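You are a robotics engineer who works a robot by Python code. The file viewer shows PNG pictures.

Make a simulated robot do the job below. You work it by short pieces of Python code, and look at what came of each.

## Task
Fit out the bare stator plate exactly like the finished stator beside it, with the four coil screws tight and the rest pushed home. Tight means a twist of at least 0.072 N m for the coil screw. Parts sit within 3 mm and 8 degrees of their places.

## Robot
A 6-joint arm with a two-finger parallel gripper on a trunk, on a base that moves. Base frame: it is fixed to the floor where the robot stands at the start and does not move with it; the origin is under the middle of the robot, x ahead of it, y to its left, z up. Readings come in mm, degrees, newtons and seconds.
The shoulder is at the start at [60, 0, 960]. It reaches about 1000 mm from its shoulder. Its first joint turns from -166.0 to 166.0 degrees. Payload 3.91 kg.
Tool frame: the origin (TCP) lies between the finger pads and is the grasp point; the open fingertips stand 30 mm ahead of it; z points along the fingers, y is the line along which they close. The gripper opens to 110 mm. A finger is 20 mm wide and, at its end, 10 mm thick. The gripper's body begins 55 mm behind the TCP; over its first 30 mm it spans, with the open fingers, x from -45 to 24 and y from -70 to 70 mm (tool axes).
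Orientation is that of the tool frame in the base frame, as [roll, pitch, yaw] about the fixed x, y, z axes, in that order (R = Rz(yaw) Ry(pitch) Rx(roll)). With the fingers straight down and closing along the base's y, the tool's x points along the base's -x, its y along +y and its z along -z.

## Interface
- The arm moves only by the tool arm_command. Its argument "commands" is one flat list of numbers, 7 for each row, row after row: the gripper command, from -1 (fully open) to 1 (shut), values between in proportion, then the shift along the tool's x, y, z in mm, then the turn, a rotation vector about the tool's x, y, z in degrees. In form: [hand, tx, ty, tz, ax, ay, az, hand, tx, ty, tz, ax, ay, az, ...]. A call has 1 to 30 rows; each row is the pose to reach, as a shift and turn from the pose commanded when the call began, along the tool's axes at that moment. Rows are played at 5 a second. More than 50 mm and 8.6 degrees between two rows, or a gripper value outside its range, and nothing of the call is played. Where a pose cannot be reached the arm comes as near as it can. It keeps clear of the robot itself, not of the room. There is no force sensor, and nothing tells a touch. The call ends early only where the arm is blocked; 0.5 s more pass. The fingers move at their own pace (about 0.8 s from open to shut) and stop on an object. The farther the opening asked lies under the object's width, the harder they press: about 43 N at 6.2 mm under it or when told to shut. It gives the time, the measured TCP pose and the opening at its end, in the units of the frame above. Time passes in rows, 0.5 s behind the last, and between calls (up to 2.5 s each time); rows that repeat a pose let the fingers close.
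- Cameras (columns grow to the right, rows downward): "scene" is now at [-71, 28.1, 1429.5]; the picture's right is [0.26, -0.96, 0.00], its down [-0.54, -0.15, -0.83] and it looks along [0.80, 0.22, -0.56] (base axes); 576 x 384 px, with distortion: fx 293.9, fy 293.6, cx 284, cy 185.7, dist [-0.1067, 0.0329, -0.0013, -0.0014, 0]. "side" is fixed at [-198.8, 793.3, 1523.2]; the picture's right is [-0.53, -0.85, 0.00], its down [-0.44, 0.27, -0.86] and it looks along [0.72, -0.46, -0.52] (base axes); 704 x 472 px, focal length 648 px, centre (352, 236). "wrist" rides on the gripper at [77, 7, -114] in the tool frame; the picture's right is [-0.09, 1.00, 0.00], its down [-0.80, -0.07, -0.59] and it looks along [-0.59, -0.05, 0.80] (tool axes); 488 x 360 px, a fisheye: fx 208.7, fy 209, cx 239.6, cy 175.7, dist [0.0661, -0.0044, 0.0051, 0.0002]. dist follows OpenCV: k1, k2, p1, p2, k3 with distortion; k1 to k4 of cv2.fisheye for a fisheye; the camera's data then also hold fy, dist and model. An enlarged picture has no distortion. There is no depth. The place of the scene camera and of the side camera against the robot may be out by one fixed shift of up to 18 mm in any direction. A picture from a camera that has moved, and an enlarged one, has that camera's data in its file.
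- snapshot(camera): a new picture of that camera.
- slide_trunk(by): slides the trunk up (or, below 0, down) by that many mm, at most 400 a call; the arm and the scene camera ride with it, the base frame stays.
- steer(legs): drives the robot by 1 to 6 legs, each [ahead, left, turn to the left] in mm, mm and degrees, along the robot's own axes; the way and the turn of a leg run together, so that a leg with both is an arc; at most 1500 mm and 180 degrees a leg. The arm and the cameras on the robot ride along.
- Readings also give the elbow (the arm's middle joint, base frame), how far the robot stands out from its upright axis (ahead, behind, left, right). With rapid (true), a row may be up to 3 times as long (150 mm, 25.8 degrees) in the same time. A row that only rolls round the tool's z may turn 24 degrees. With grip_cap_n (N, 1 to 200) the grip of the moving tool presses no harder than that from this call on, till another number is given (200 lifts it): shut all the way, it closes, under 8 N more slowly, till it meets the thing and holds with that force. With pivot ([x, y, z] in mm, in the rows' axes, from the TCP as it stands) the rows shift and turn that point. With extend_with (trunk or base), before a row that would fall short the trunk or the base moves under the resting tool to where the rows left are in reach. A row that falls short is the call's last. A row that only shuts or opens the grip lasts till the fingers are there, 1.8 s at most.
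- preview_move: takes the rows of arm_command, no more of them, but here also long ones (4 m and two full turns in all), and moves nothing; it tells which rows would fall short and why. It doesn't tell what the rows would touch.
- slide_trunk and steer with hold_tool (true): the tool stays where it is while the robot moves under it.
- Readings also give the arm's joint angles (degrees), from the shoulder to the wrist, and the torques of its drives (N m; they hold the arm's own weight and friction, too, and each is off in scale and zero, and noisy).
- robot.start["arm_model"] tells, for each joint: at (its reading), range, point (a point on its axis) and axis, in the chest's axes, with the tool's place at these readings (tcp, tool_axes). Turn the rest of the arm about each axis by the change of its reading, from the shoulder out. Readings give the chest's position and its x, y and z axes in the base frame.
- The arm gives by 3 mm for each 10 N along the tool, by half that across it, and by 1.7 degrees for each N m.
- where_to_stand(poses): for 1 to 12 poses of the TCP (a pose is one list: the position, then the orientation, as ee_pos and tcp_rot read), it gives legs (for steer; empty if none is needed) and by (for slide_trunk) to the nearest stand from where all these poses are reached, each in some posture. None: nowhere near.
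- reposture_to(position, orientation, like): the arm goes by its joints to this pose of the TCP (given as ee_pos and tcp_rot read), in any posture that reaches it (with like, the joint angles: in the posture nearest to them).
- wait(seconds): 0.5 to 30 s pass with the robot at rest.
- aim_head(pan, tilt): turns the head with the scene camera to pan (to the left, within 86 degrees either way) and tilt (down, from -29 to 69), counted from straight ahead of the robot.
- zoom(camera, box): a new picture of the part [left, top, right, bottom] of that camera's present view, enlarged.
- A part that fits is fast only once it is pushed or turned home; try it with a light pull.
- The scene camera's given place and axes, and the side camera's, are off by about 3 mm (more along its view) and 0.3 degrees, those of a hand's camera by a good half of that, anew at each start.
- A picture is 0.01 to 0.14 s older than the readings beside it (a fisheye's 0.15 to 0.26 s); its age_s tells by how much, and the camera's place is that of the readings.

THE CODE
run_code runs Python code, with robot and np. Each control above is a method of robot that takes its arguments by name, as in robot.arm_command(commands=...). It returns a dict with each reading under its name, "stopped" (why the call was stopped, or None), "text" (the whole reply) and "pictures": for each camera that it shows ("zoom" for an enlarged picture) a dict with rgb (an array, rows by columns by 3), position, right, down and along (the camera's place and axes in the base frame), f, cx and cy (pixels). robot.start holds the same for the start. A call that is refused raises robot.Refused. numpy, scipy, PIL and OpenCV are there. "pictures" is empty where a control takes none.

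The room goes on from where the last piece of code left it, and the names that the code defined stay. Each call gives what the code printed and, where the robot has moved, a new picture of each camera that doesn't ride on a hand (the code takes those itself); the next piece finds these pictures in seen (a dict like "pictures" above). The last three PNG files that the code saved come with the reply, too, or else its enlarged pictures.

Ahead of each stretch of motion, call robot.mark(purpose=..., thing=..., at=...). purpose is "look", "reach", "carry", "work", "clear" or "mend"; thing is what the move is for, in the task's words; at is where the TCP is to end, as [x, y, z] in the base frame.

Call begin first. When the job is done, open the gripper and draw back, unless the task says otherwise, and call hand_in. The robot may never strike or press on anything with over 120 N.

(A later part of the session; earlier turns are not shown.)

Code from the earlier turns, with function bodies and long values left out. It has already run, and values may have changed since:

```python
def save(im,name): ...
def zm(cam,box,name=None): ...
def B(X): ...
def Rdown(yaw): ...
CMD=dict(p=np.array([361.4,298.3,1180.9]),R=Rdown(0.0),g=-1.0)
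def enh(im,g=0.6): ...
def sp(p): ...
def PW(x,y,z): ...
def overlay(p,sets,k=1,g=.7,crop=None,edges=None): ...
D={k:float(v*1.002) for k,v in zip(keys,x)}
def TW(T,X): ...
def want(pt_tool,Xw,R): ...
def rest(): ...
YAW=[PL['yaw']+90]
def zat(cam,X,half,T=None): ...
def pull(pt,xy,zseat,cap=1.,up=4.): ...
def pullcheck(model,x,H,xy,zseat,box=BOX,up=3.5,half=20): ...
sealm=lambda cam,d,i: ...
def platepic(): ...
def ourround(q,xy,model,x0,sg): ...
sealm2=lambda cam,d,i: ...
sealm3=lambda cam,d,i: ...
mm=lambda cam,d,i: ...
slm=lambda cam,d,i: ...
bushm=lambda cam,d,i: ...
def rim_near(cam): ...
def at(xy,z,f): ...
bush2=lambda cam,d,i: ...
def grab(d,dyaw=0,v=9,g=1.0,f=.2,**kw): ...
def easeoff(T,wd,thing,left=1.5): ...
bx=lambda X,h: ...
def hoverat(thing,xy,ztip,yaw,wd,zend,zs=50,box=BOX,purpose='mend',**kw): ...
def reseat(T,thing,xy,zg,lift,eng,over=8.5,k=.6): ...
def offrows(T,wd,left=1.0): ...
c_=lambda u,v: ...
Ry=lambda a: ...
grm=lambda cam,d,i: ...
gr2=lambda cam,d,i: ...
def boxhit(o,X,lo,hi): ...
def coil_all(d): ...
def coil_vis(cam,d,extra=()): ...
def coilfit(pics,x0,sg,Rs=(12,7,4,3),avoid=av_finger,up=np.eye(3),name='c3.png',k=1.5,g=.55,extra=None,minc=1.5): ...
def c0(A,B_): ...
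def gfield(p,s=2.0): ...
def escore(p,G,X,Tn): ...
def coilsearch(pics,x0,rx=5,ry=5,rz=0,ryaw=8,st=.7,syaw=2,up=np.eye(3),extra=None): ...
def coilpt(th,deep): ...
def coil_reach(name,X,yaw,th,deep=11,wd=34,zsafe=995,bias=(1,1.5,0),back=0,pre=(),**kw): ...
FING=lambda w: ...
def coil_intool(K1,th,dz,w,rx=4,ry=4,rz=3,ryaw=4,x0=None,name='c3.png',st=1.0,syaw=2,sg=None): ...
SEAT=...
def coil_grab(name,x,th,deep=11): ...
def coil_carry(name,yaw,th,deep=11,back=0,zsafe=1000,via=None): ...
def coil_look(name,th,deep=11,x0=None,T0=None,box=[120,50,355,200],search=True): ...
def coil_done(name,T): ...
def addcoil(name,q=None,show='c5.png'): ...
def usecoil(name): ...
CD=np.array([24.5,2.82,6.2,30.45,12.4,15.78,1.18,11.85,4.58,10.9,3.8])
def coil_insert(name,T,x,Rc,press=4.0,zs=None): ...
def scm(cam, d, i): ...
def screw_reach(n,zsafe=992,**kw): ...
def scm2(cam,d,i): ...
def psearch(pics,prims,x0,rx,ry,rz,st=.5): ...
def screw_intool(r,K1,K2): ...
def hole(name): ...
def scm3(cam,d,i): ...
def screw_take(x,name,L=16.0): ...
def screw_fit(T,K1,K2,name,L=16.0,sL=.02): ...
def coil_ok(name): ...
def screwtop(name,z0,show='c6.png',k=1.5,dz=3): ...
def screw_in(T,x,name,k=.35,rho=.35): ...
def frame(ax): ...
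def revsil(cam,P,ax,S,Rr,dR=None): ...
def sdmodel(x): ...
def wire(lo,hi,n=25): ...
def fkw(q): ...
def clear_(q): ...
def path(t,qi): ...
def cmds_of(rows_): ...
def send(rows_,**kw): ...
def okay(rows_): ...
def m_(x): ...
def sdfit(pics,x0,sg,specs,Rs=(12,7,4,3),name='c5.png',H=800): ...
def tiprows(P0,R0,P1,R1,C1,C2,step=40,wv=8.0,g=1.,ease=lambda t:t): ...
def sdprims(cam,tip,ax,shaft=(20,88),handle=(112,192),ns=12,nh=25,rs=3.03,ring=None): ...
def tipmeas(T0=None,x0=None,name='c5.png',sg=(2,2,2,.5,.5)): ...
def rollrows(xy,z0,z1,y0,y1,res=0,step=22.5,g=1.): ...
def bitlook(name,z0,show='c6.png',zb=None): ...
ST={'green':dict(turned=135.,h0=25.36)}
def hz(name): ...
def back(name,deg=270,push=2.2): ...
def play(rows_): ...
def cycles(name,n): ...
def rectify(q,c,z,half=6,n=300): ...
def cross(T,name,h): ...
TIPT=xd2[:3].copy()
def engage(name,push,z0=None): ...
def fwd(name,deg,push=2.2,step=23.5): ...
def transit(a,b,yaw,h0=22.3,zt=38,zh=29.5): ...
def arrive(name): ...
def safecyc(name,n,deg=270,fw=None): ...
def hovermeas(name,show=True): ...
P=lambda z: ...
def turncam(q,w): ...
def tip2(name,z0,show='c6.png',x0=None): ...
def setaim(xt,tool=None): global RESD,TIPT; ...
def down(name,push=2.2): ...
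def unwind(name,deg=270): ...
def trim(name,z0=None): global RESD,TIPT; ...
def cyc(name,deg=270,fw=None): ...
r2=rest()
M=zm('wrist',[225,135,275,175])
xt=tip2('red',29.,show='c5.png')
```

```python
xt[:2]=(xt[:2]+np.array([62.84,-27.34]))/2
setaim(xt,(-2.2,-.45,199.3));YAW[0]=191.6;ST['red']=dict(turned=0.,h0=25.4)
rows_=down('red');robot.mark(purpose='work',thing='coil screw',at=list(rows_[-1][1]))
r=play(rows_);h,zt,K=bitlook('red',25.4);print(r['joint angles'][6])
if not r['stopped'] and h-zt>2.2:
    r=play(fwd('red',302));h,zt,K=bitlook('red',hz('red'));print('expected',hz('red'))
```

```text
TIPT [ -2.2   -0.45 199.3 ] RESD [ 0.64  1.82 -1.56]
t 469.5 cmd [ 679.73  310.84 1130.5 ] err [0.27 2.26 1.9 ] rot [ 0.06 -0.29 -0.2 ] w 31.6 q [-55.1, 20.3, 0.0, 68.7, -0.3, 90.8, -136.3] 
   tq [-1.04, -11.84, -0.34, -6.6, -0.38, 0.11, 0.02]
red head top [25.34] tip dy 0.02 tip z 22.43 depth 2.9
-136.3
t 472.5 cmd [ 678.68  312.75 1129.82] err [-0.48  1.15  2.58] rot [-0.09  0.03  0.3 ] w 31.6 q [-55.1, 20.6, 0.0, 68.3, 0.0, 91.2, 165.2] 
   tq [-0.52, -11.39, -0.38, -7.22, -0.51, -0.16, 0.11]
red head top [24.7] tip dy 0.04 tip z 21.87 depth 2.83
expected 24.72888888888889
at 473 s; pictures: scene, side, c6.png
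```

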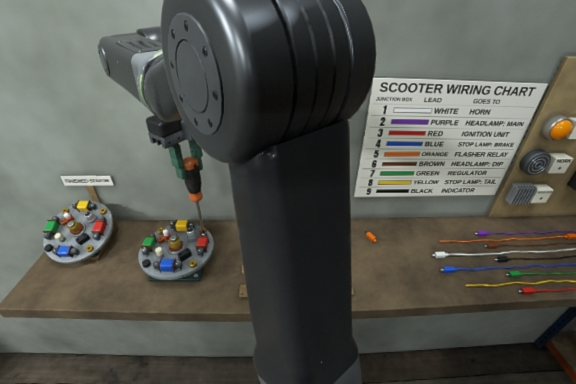

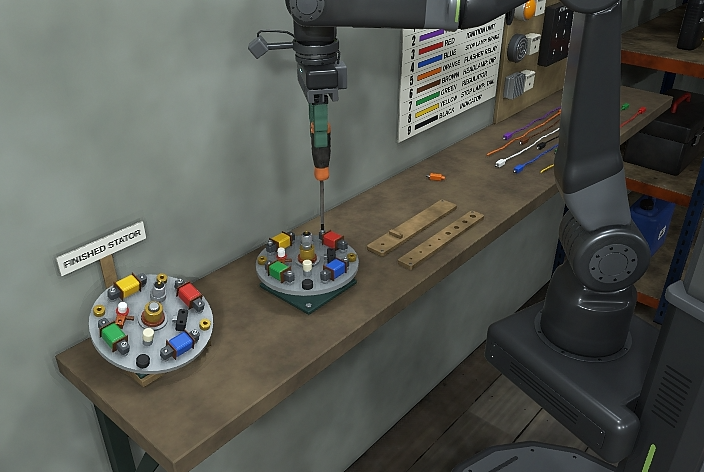

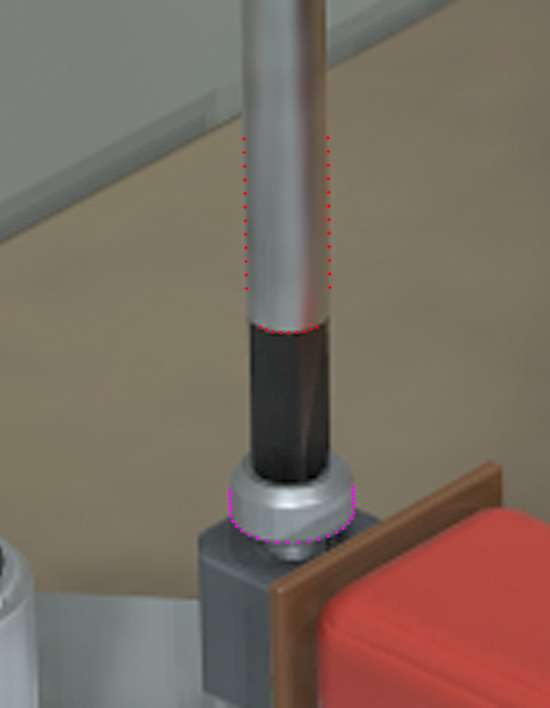

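```python
for i in range(4):
    if not cyc('red'): break
print(ST)
```

```text
t 476.0 cmd [ 679.39  309.65 1137.32] err [ 1.21  1.55 -1.62] rot [ 0.19 -0.07 -0.1 ] w 31.6 q [-54.8, 20.1, 0.0, 68.2, 0.0, 91.5, -104.8] 
   tq [-0.83, -14.34, -0.3, -9.47, -0.99, -0.11, 0.07]
red scene turn [ 0.12 -0.04 -0.17] 309 0.55 tip off [0.19 0.4 ] z 26.54 tilt [0.75 0.28] n 80 0.18 [0.07 0.03 0.03 0.08 0.05]
  d tool [ 0.24 -0.37  0.58] TIPT [ -2.03  -0.45 199.3 ] RESD [ 0.83  2.14 -2.14]
t 479.6 cmd [ 678.42  312.27 1129.81] err [ 1.18  1.83 -0.01] rot [ 0.07  0.19 -0.2 ] w 31.6 q [-55.0, 20.5, 0.0, 68.5, 0.2, 91.0, 165.6] 
   tq [-0.44, -12.98, -0.23, -8.17, -0.63, -0.06, 0.11]
red head top [24.09] tip dy 0.12 tip z 21.32 depth 2.77
expected 24.13 turned 572.0
t 482.7 cmd [ 679.04  309.39 1137.31] err [0.36 2.51 0.19] rot [ 0.1   0.28 -0.1 ] w 31.6 q [-54.7, 20.2, 0.0, 67.8, 0.3, 92.0, -104.9] 
   tq [-0.39, -14.41, -0.53, -8.73, -0.79, -0.12, 0.13]
red scene turn [ 0.11 -0.04 -0.15] 311 0.56 tip off [-1.32 -0.21] z 27.67 tilt [0.5 0.1] n 81 0.18 [0.07 0.03 0.03 0.08 0.05]
  d tool [-1.33  0.03 -1.14] TIPT [ -2.96  -0.45 199.3 ] RESD [ 0.45  2.25 -1.  ]
t 486.2 cmd [ 679.13  313.03 1128.07] err [0.37 0.17 2.83] rot [-0.09  0.03  0.1 ] w 31.5 q [-55.1, 20.5, 0.0, 68.6, 0.0, 90.8, 165.2] 
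   tq [-0.59, -12.27, -0.43, -6.59, -0.59, -0.19, 0.1]
red head top [23.49] tip dy 0.05 tip z 20.7 depth 2.78
expected 23.53 turned 842.0
t 489.5 cmd [ 680.3   308.96 1135.57] err [-1.    1.04 -0.17] rot [0.22 0.02 0.3 ] w 31.5 q [-54.6, 20.1, 0.0, 68.2, 0.2, 91.5, -105.2] 
   tq [-0.38, -13.46, -0.23, -8.92, -0.8, -0.03, 0.11]
red scene turn [ 0.13 -0.05 -0.19] 305 0.53 tip off [-0.52  0.28] z 25.9 tilt [0.48 0.35] n 81 0.25 [0.07 0.03 0.03 0.08 0.05]
  d tool [-0.47 -0.35  0.03] TIPT [ -3.29  -0.45 199.3 ] RESD [ 0.44  2.63 -1.03]
t 492.9 cmd [ 679.26  312.97 1127.5 ] err [-0.36  0.73  1.7 ] rot [0.26 0.12 0.2 ] w 31.5 q [-54.9, 20.6, 0.0, 68.6, 0.2, 90.7, 165.0] 
   tq [-0.28, -11.54, -0.51, -7.23, -0.44, -0.12, 0.12]
red head top [22.89] tip dy 0.07 tip z 20.14 depth 2.75
expected 22.93 turned 1112.0
t 496.2 cmd [ 680.62  308.47 1135.  ] err [-0.42  1.03 -1.6 ] rot [0.16 0.15 0.1 ] w 31.5 q [-54.5, 20.2, 0.0, 68.3, 0.2, 91.5, -105.2] 
   tq [-0.78, -14.26, -0.76, -9.25, -0.92, 0.0, 0.04]
red scene turn [ 0.12 -0.04 -0.16] 306 0.55 tip off [-0.65 -0.76] z 25.11 tilt [0.25 0.17] n 81 0.15 [0.07 0.03 0.03 0.08 0.05]
  d tool [-0.74  0.67  0.21] TIPT [ -3.81  -0.45 199.3 ] RESD [-0.01  2.08 -1.24]
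t 499.5 cmd [ 679.88  314.   1127.18] err [-0.28  0.7   2.72] rot [-0.06  0.13  0.3 ] w 31.5 q [-55.1, 20.8, 0.0, 68.4, 0.1, 90.9, 165.2] 
   tq [-0.23, -11.87, -0.57, -7.31, -0.55, -0.15, 0.1]
red head top [22.27] tip dy 0.11 tip z 19.51 depth 2.76
expected 22.33 turned 1382.0
{'green': {'turned': 1452.0, 'h0': 25.416666666666668}, 'blue': {'turned': 1471.0, 'h0': 25.4}, 'red': {'turned': 1382.0, 'h0': 25.4}}
at 500 s; pictures: scene, side, c6.png
```

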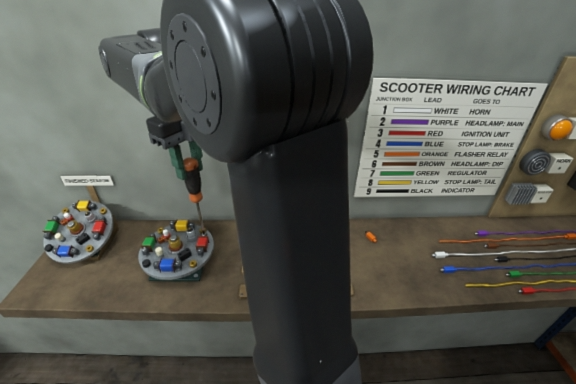

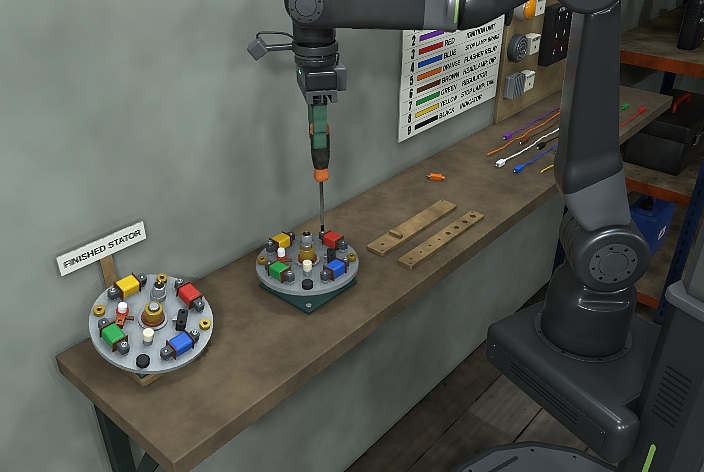

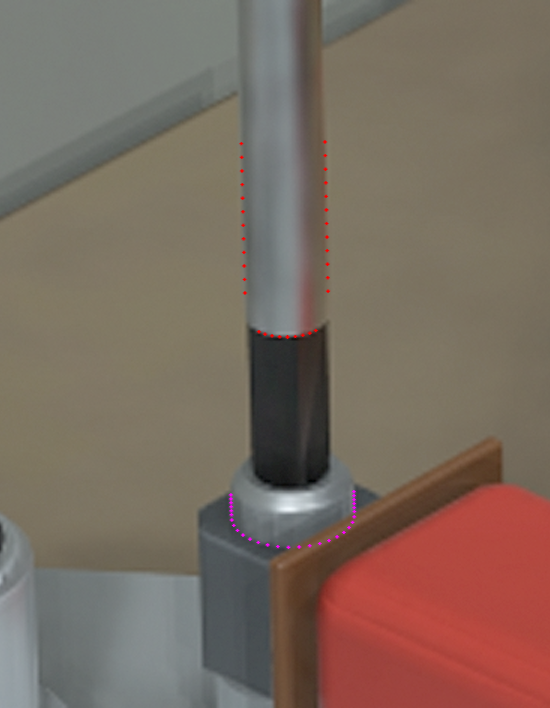

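```python
r=play(unwind('red',180))
xt=tip2('red',24.8);T,x,tipP=tipmeas(T0=(CMD['p'],CMD['R']),x0=np.r_[TIPT,0,0],sg=(2,2,1,.7,.7));print(x,tipP[:2]-SEAT['red'][1])
```

```text
t 502.0 cmd [ 676.38  307.17 1134.68] err [-0.68  2.73  0.22] rot [-0.22 -0.02 -0.1 ] w 31.5 q [-55.1, 19.8, 0.0, 68.9, -0.1, 91.5, -14.4] 
   tq [-0.38, -14.5, -0.29, -8.69, -0.98, 0.03, 0.12]
red scene turn [ 0.11 -0.03 -0.14] 305 0.59 tip off [-0.41 -0.04] z 25.11 tilt [ 0.25 -0.03] n 81 0.22 [0.07 0.03 0.03 0.09 0.05]
loc [-2.62  5.73  1.48] [-0.22 -0.37  0.18] 0.76 133
driver [ -1.52  -1.67 201.32   0.11  -0.17] med 0.19 57 [0.03 0.05 0.03 0.04 0.07]
tip in plate [ 61.56 -28.12  25.52]
[ -1.52  -1.67 201.32   0.11  -0.17] [-1.02 -0.18]
at 502 s; pictures: scene, side, c6.png, c4.png, c5.png
```

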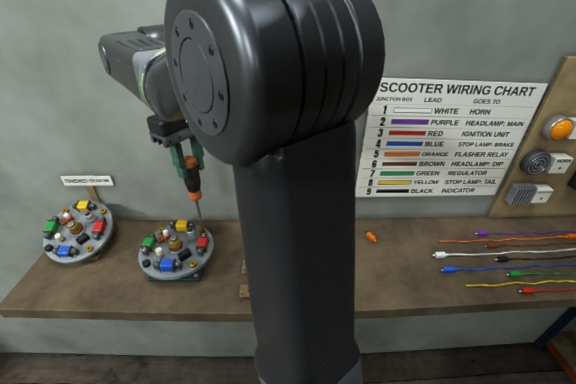

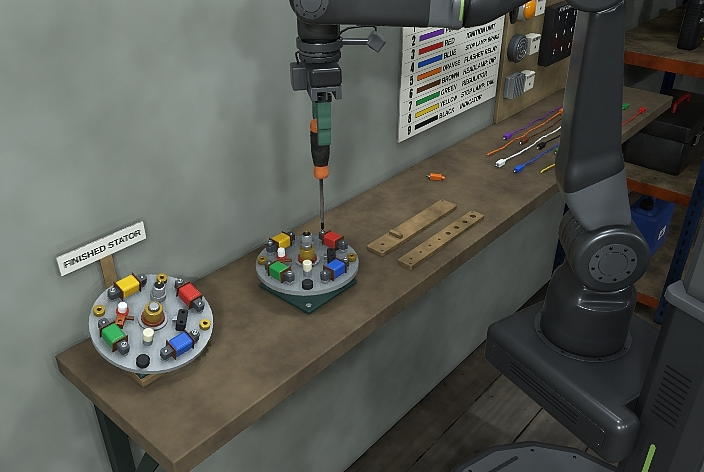

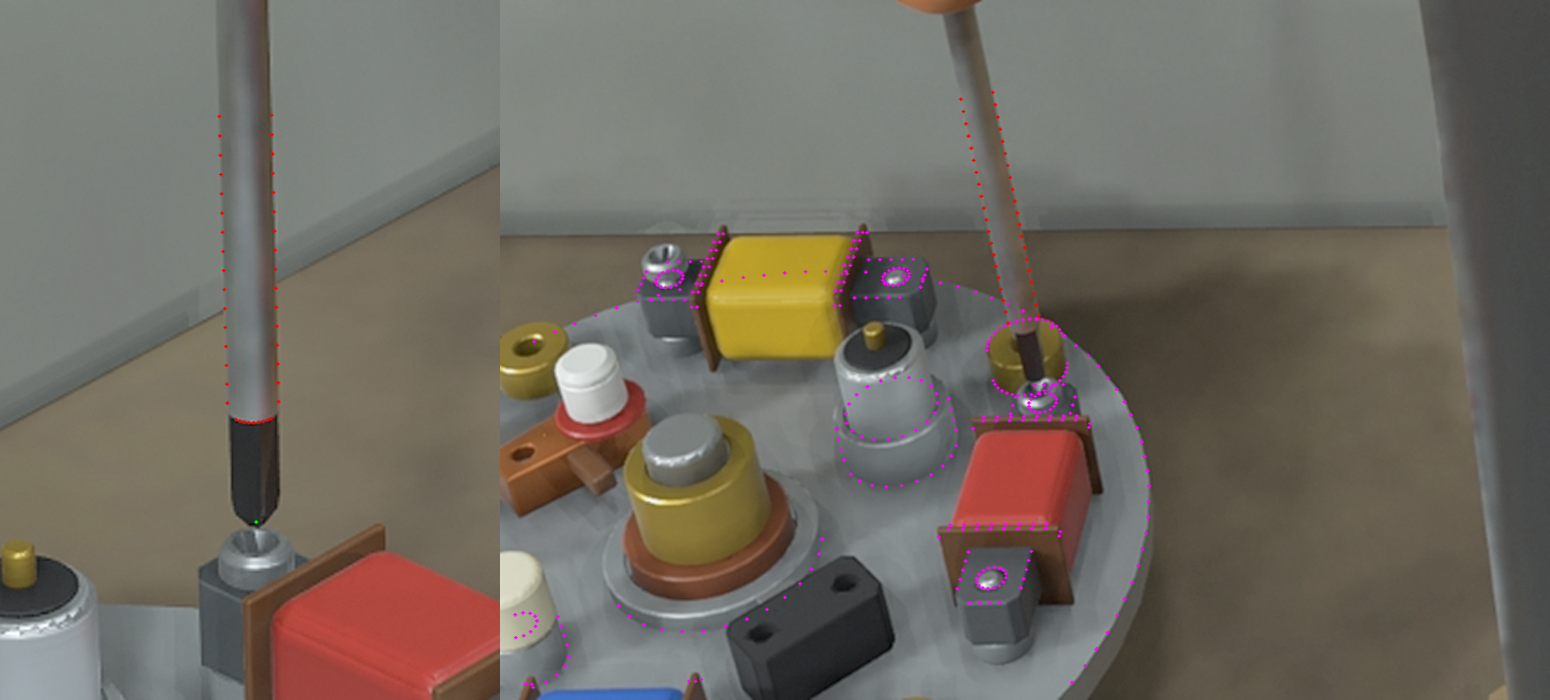

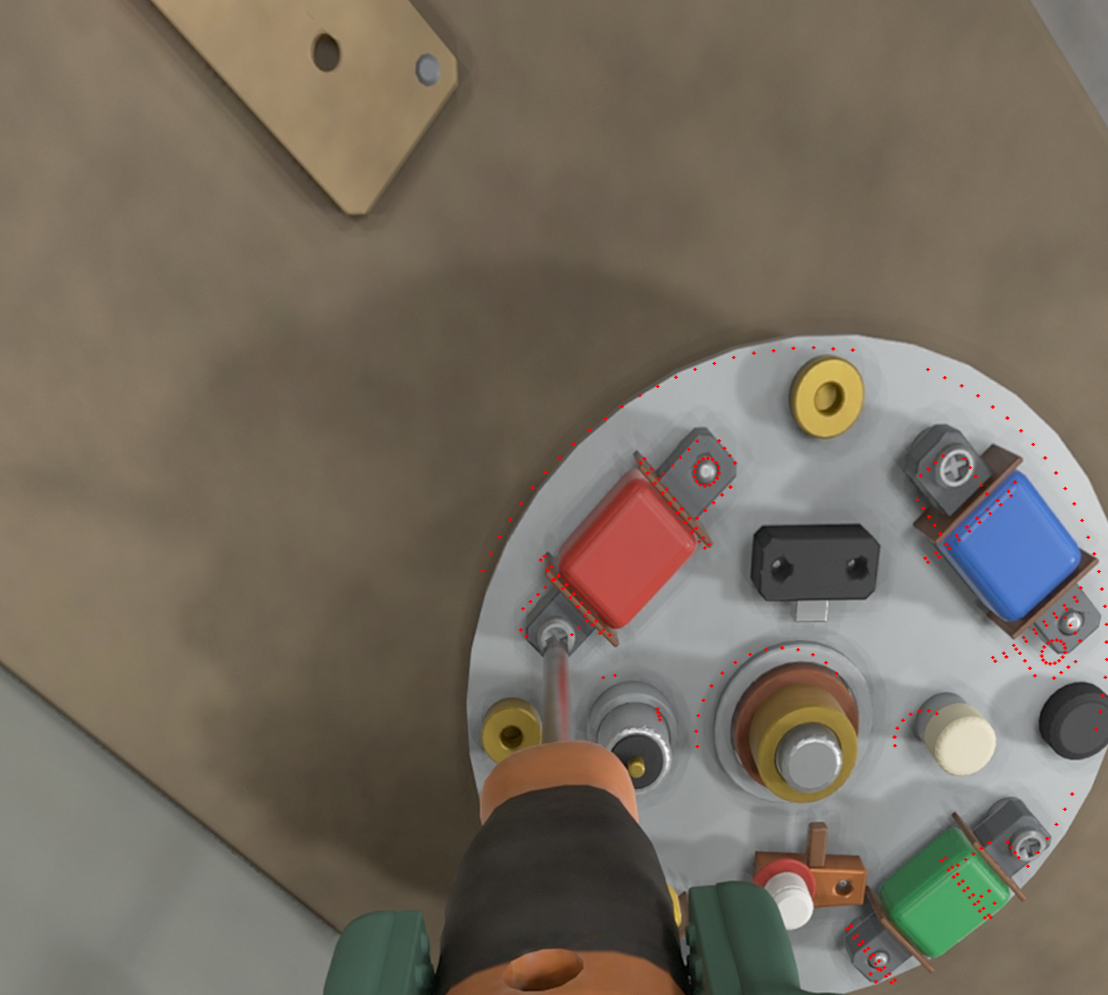

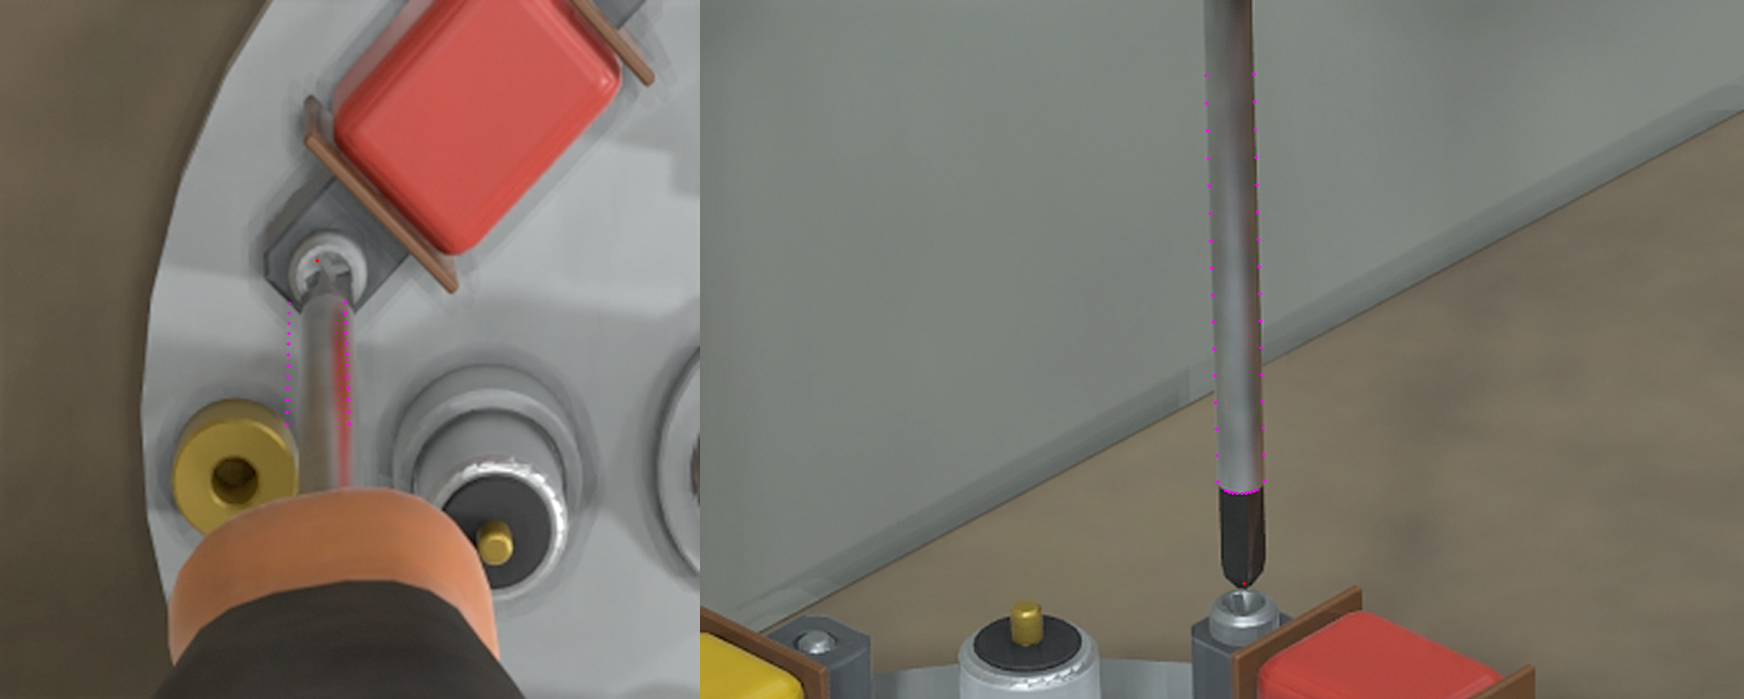

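```python
if trim('red'):
    r=play(down('red',4.)+fwd('red',42,push=4.,step=15));r2=rest();print(r2['joint torques'][6]);h,zt,K=bitlook('red',22.25);print(ST)
```

```text
red scene turn [ 0.12 -0.04 -0.17] 305 0.58 tip off [-0.43 -0.03] z 25.13 tilt [ 0.3  -0.02] n 81 0.22 [0.07 0.03 0.03 0.08 0.05]
  d tool [-0.03  0.43 -0.33] TIPT [ -3.83  -0.45 199.3 ] RESD [-0.4   2.23 -0.92]
t 503.7 cmd [ 674.92  309.05 1125.06] err [-0.52  1.35  2.64] rot [ 0.27 -0.31  0.  ] w 31.5 q [-55.2, 19.6, 0.0, 70.1, 0.0, 90.0, 27.5] 
   tq [-0.45, -9.73, -0.38, -5.01, -0.05, 0.02, 0.06]
0.04
red head top [22.23] tip dy -0.11 tip z 19.47 depth 2.76
{'green': {'turned': 1452.0, 'h0': 25.416666666666668}, 'blue': {'turned': 1471.0, 'h0': 25.4}, 'red': {'turned': 1424.0, 'h0': 25.4}}
at 504 s; pictures: scene, side, c6.png
```

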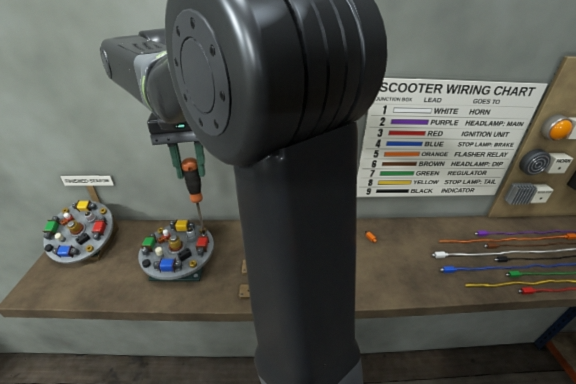

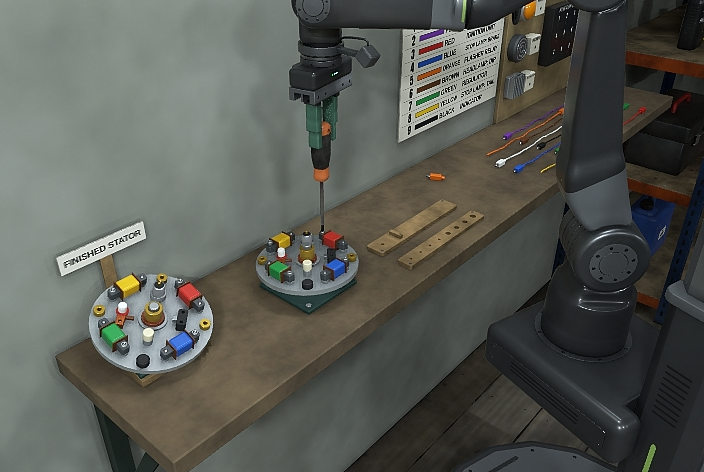

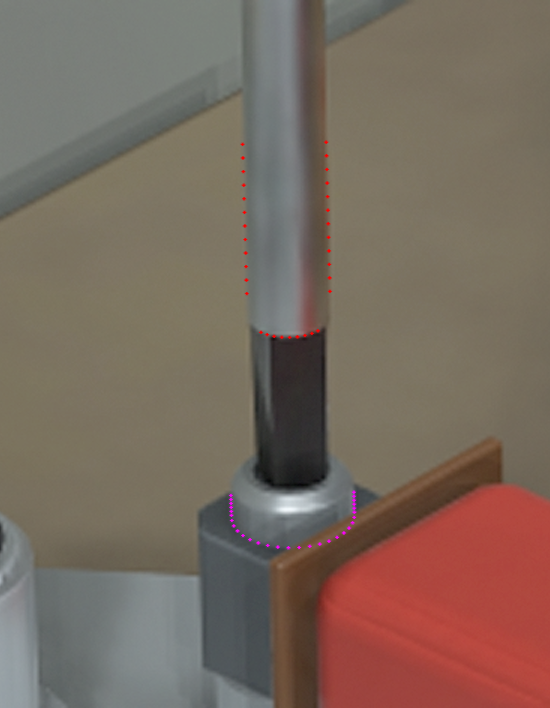

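```python
def tighten(name,steps,goal=.225):
    for s in steps:
        r=play(fwd(name,s,push=5,step=8));r2=rest();t=(r['joint torques'][6]+r2['joint torques'][6])/2;print('  turned',ST[name]['turned'],'tq',r['joint torques'][6],r2['joint torques'][6],'mean',round(t,3))
        if r['stopped'] or t>=goal: break
    return t
t=tighten('red',[23,14,9]);h,zt,K=bitlook('red',22.25)
```

```text
t 505.1 cmd [ 674.67  310.57 1124.06] err [0.23 0.23 5.44] rot [0.1  0.01 0.6 ] w 31.5 q [-55.3, 19.9, 0.0, 69.6, 0.1, 90.3, 50.1] 
   tq [-0.65, -8.01, -0.59, -4.07, -0.02, 0.08, 0.13]
  turned 1447.0 tq 0.13 0.16 mean 0.145
t 506.4 cmd [ 674.82  311.5  1124.06] err [-1.22  0.5   4.24] rot [-0.02 -0.1   0.6 ] w 31.5 q [-55.4, 19.9, 0.0, 69.6, -0.1, 90.3, 64.2] 
   tq [-0.99, -9.53, -0.42, -4.79, -0.36, -0.33, 0.24]
  turned 1461.0 tq 0.24 0.2 mean 0.22
t 507.7 cmd [ 675.03  312.07 1124.06] err [-1.93  0.03  4.24] rot [ 0.19 -0.38  0.7 ] w 31.5 q [-55.5, 19.8, 0.0, 69.7, -0.2, 90.1, 73.2] 
   tq [0.12, -9.67, -0.86, -4.89, -0.14, 0.03, 0.37]
  turned 1470.0 tq 0.37 0.26 mean 0.315
red head top [22.19] tip dy -0.0 tip z 19.39 depth 2.8
at 508 s; pictures: scene, side, c6.png
```

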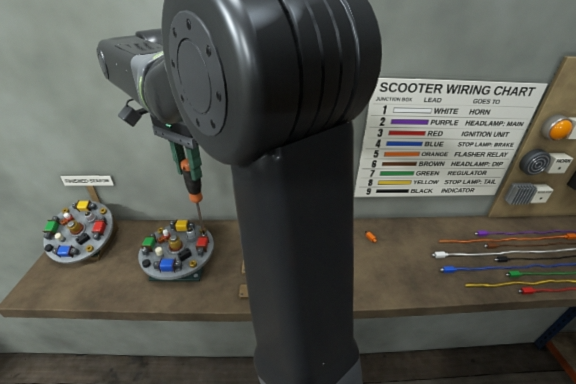

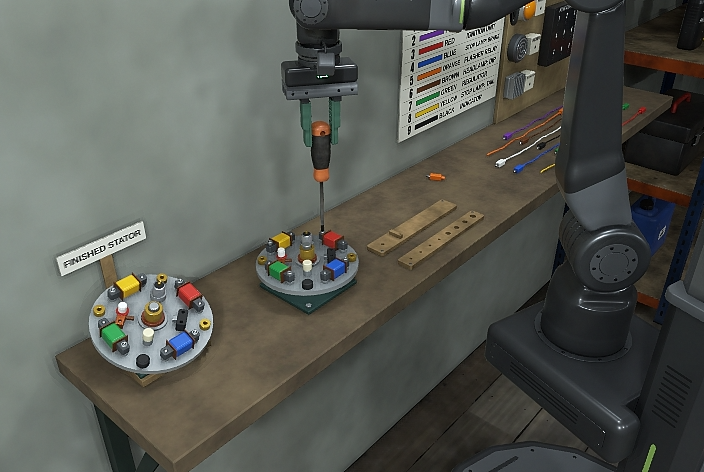

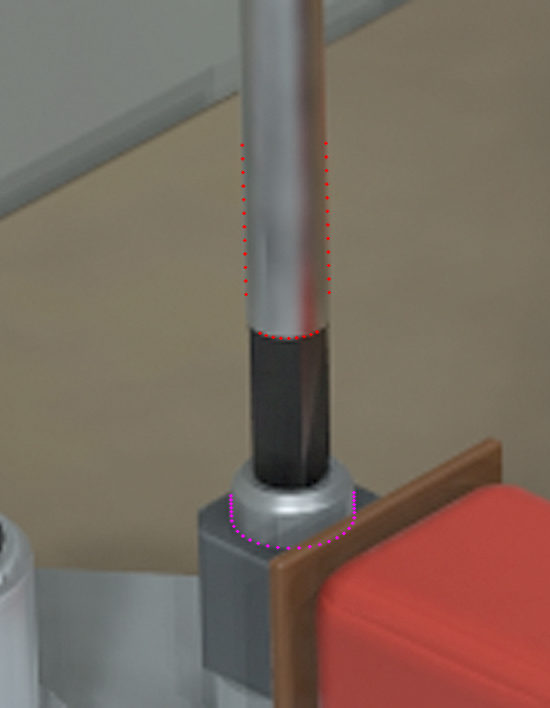

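```python
print(YAW)
r=transit('red','yellow',101.6,zt=52,zh=29.)
xt=tip2('yellow',29.,show='c3.png')
T,x,res=arrive('yellow');xt=tip2('yellow',29.,show='c4.png')
```

```text
[-18.400000000000006]
t 510.6 cmd [ 691.11  402.73 1138.56] err [ 0.19  1.97 -0.26] rot [-0.2  -0.04  0.1 ] w 31.5 q [-59.4, 31.0, 0.0, 52.6, 0.1, 96.4, -42.3] 
yellow scene turn [ 0.08 -0.03 -0.07] 244 0.52 tip off [ 1.05 -1.15] z 28.71 tilt [ 0.34 -0.33] n 81 0.12 [0.05 0.03 0.03 0.06 0.05]
loc [-0.1   2.26 -0.66] [-0.19  0.08 -0.08] 0.41 383
driver [ -2.71  -0.61 199.85   0.51  -0.36] med 0.2 65 [0.04 0.04 0.03 0.05 0.06]
tip in plate [29.1  61.28 28.7 ]
off [ 1.17 -1.3 ] res [-0.38  1.6  -0.67]
cross 38.18167879763819 wing 48.80909654994545
yellow scene turn [ 0.08 -0.03 -0.07] 242 0.54 tip off [ 1.05 -1.15] z 28.71 tilt [ 0.34 -0.32] n 81 0.12 [0.05 0.03 0.03 0.06 0.05]
at 511 s; pictures: scene, side, c5.png, c6.png, c4.png
```

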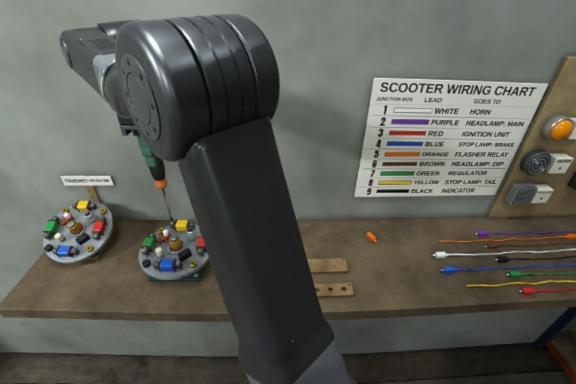

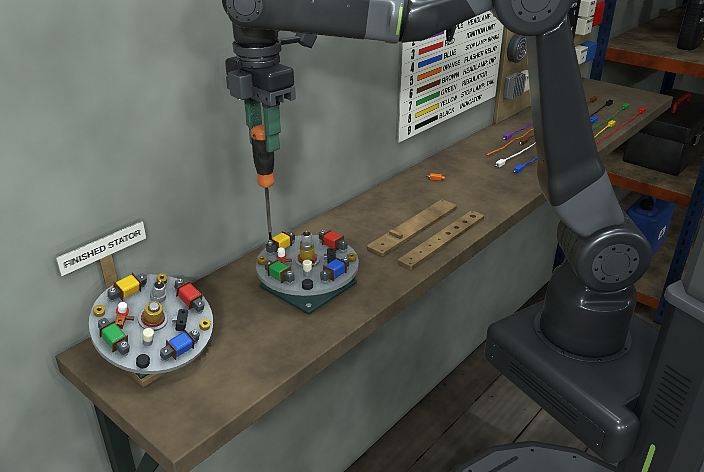

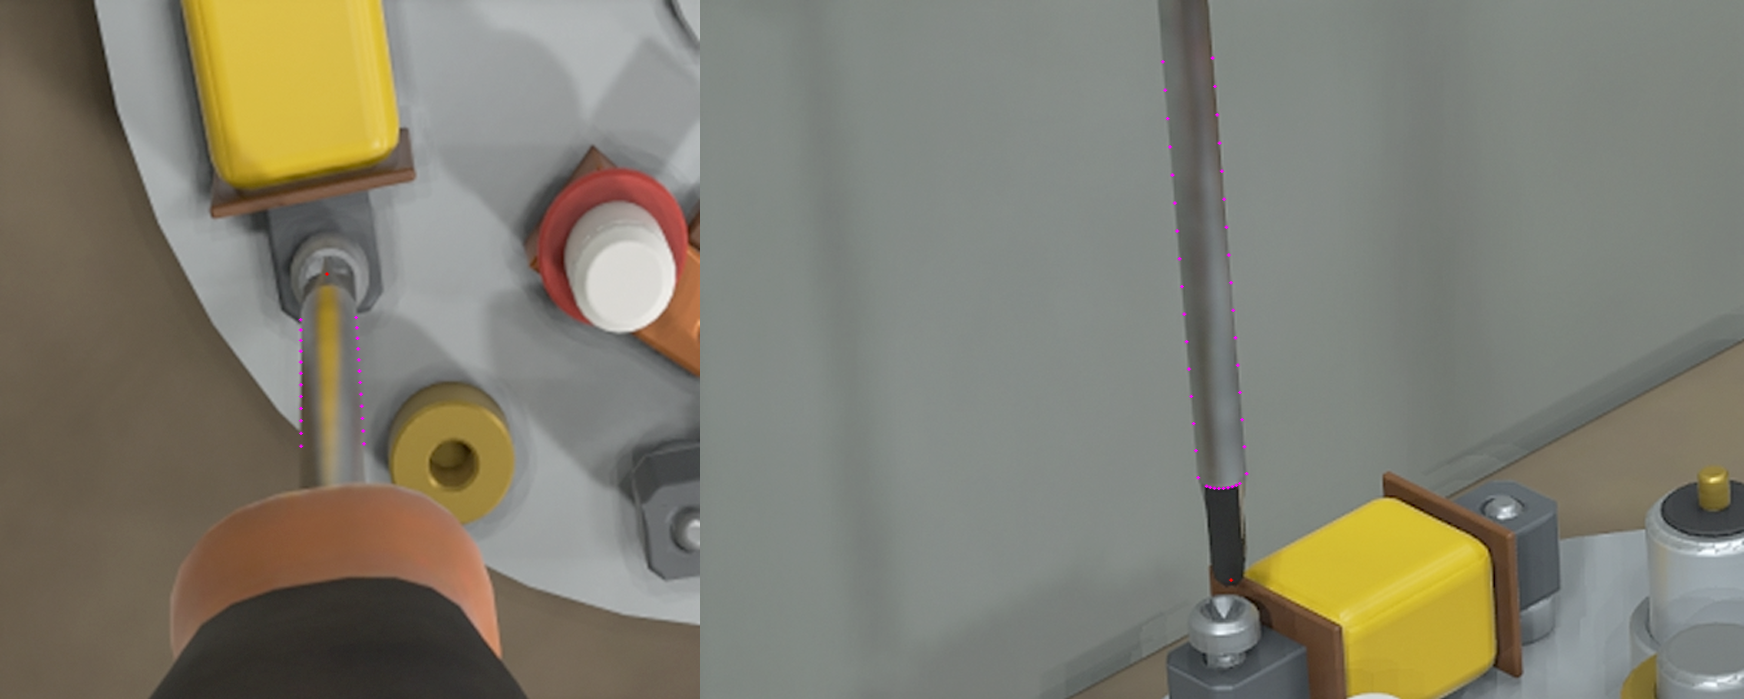

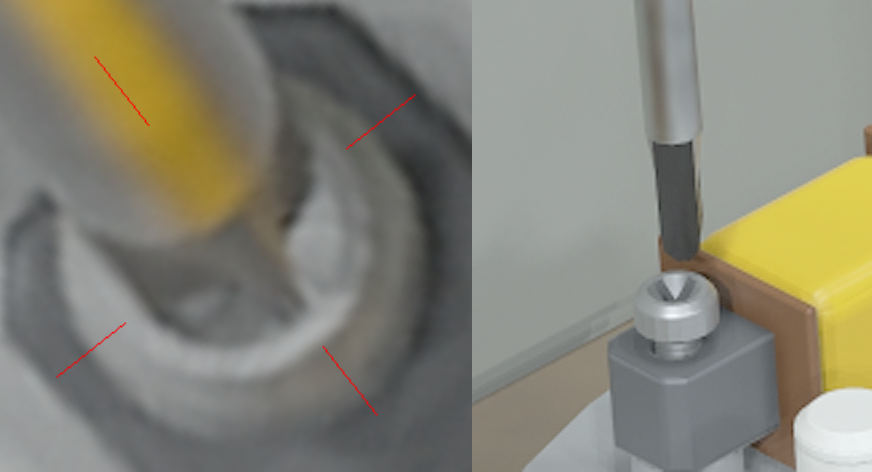

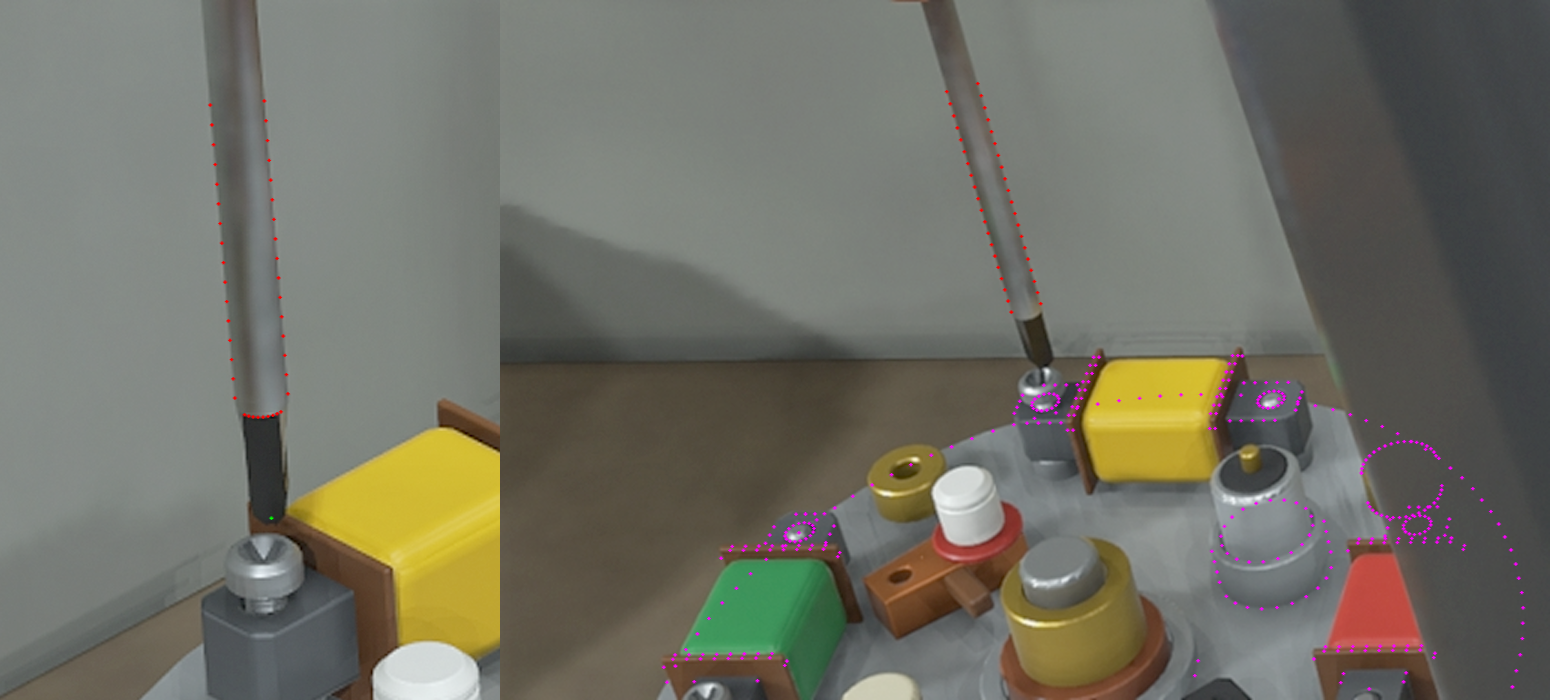

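```python
xt[:2]=(xt[:2]+np.array([29.1,61.28]))/2
setaim(xt,(-2.65,-.55,199.6));ST['yellow']=dict(turned=0.,h0=25.4)
rows_=down('yellow');robot.mark(purpose='work',thing='coil screw',at=list(rows_[-1][1]))
r=play(rows_);h,zt,K=bitlook('yellow',25.4);print(r['joint angles'][6])
if not r['stopped'] and h-zt>2.2:
    r=play(fwd('yellow',210));h,zt,K=bitlook('yellow',hz('yellow'));print('expected',hz('yellow'),YAW)
```

```text
TIPT [ -2.65  -0.55 199.6 ] RESD [-0.34  1.77 -0.91]
t 511.9 cmd [ 690.72  404.33 1130.15] err [-0.82  0.57  1.95] rot [ 0.02 -0.1  -0.2 ] w 31.5 q [-59.6, 31.1, 0.0, 53.6, 0.0, 95.2, -42.0] 
   tq [-0.57, -14.77, -0.55, -7.06, -0.32, 0.03, 0.02]
yellow head top [25.36] tip dy 0.03 tip z 22.46 depth 2.9
-42.0
t 514.3 cmd [ 692.08  409.38 1129.68] err [1.42 0.02 1.42] rot [0.28 0.22 0.2 ] w 31.5 q [-59.6, 31.7, 0.0, 52.6, 0.3, 95.4, 167.7] 
   tq [0.2, -15.63, -0.15, -6.76, -0.61, -0.36, 0.09]
yellow head top [24.9] tip dy -0.15 tip z 22.18 depth 2.72
expected 24.933333333333334 [-108.4]
at 514 s; pictures: scene, side, c6.png
```

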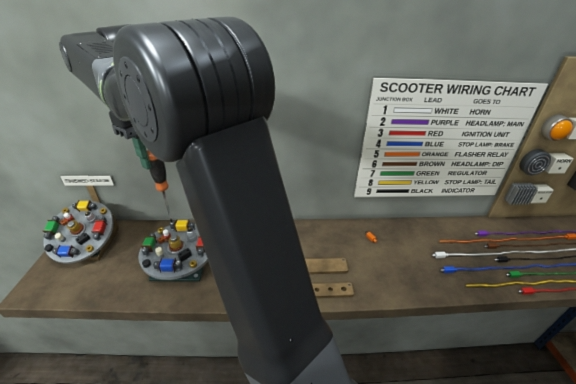

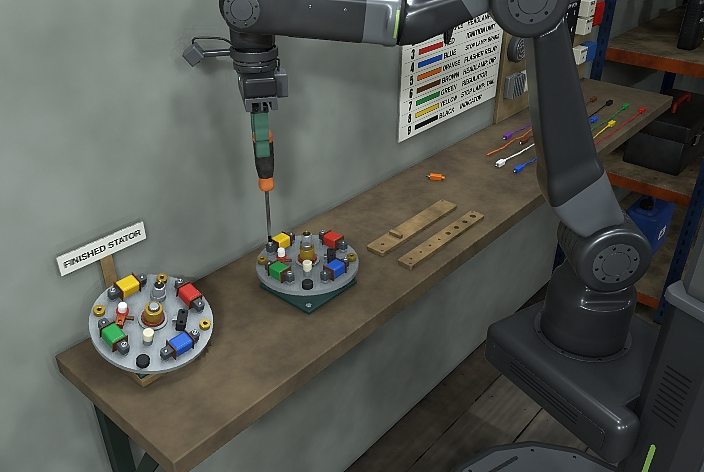

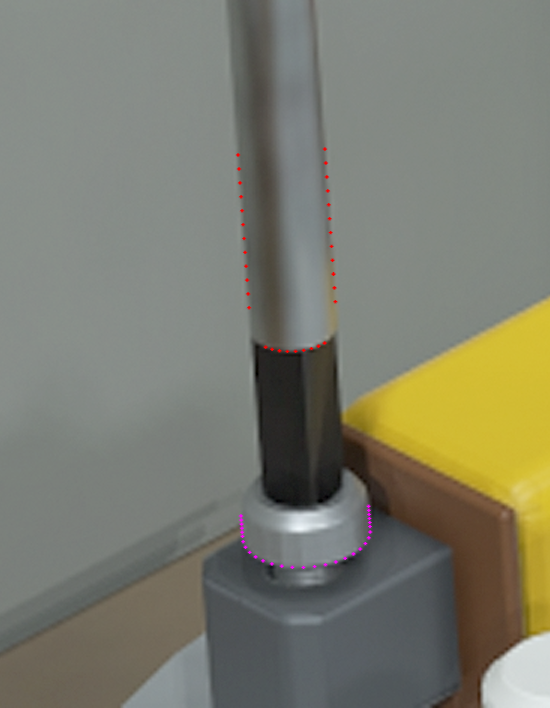

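```python
T=(CMD['p'],CMD['R']);K=zat('side',TW(T,np.array([70,7,-125.])),45);q=sp(K)
pts=np.array([[x,7,z] for x in range(60,121,10) for z in range(-160,-89,10)],float)
im=overlay(q,[(pts@T[1].T+T[0],(255,0,0)),(np.array([[100,7,-120.],[100,-13,-120],[100,27,-120]])@T[1].T+T[0],(0,255,0))],k=1.5);save(im,'c5.png')
for yaw in (161.6,-108.4):
    R=Rdown(yaw);p=want(TIPT,PW(*SEAT['yellow'][1],25),R)
    print(yaw,[round(B(p+R@np.array(c))[0],1) for c in [(102,27,-125),(102,-13,-125),(24,70,-70),(24,-70,-70),(-45,70,-70),(-45,-70,-70)]])
# wall foot in the scene and side pictures
Kc=zat('side',PW(60,130,-50),50); qq=sp(Kc)
```

```text
161.6 [np.float64(847.7), np.float64(870.5), np.float64(759.1), np.float64(838.8), np.float64(702.4), np.float64(782.1)]
-108.4 [np.float64(859.6), np.float64(826.7), np.float64(850.5), np.float64(735.4), np.float64(811.3), np.float64(696.2)]
at 514 s; pictures: c5.png
```

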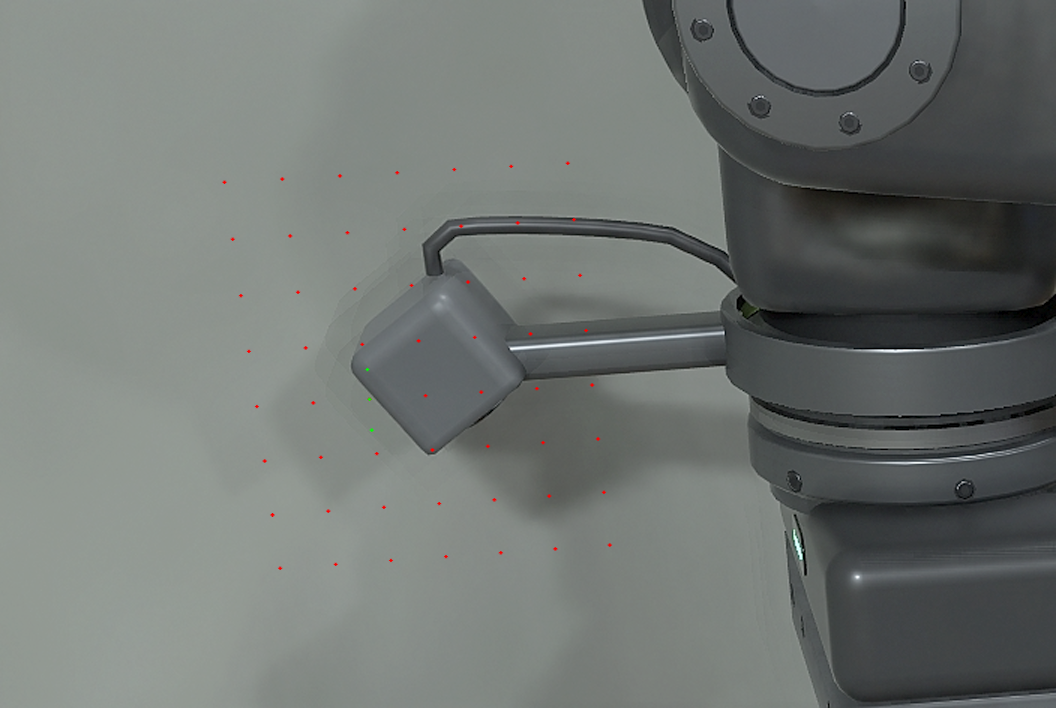

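```python
r=play(unwind('yellow',270))
K=zat('side',TW((CMD['p'],CMD['R']),np.array([70,7,-125.])),70);save(enh(K['rgb'],.8),'c5.png')
if not r['stopped'] and trim('yellow'):
    rows_=down('yellow');r=play(rows_+fwd('yellow',270));h,zt,K=bitlook('yellow',hz('yellow'));print('expected',hz('yellow'))
```

```text
t 517.6 cmd [ 693.07  405.68 1137.18] err [-0.07  2.32 -1.18] rot [0.03 0.09 0.1 ] w 31.5 q [-59.5, 31.5, 0.0, 52.3, 0.0, 96.2, -102.3] 
   tq [-0.8, -18.58, -0.36, -9.33, -0.88, -0.03, 0.05]
yellow scene turn [ 0.09 -0.02 -0.08] 230 0.52 tip off [-0.27 -0.14] z 26.54 tilt [0.34 0.11] n 81 0.11 [0.06 0.03 0.03 0.06 0.05]
  d tool [-0.29  0.09  0.8 ] TIPT [ -2.85  -0.55 199.6 ] RESD [-0.45  1.71 -1.71]
t 521.0 cmd [ 692.26  409.63 1129.88] err [-0.16  0.97  2.32] rot [-0.06  0.44 -0.5 ] w 31.4 q [-59.6, 32.1, 0.0, 52.2, 0.3, 96.0, 168.4] 
   tq [-0.69, -15.92, -0.75, -7.3, -0.67, -0.24, 0.06]
yellow head top [24.34] tip dy -0.08 tip z 21.61 depth 2.73
expected 24.333333333333332
at 521 s; pictures: scene, side, c5.png, c6.png
```

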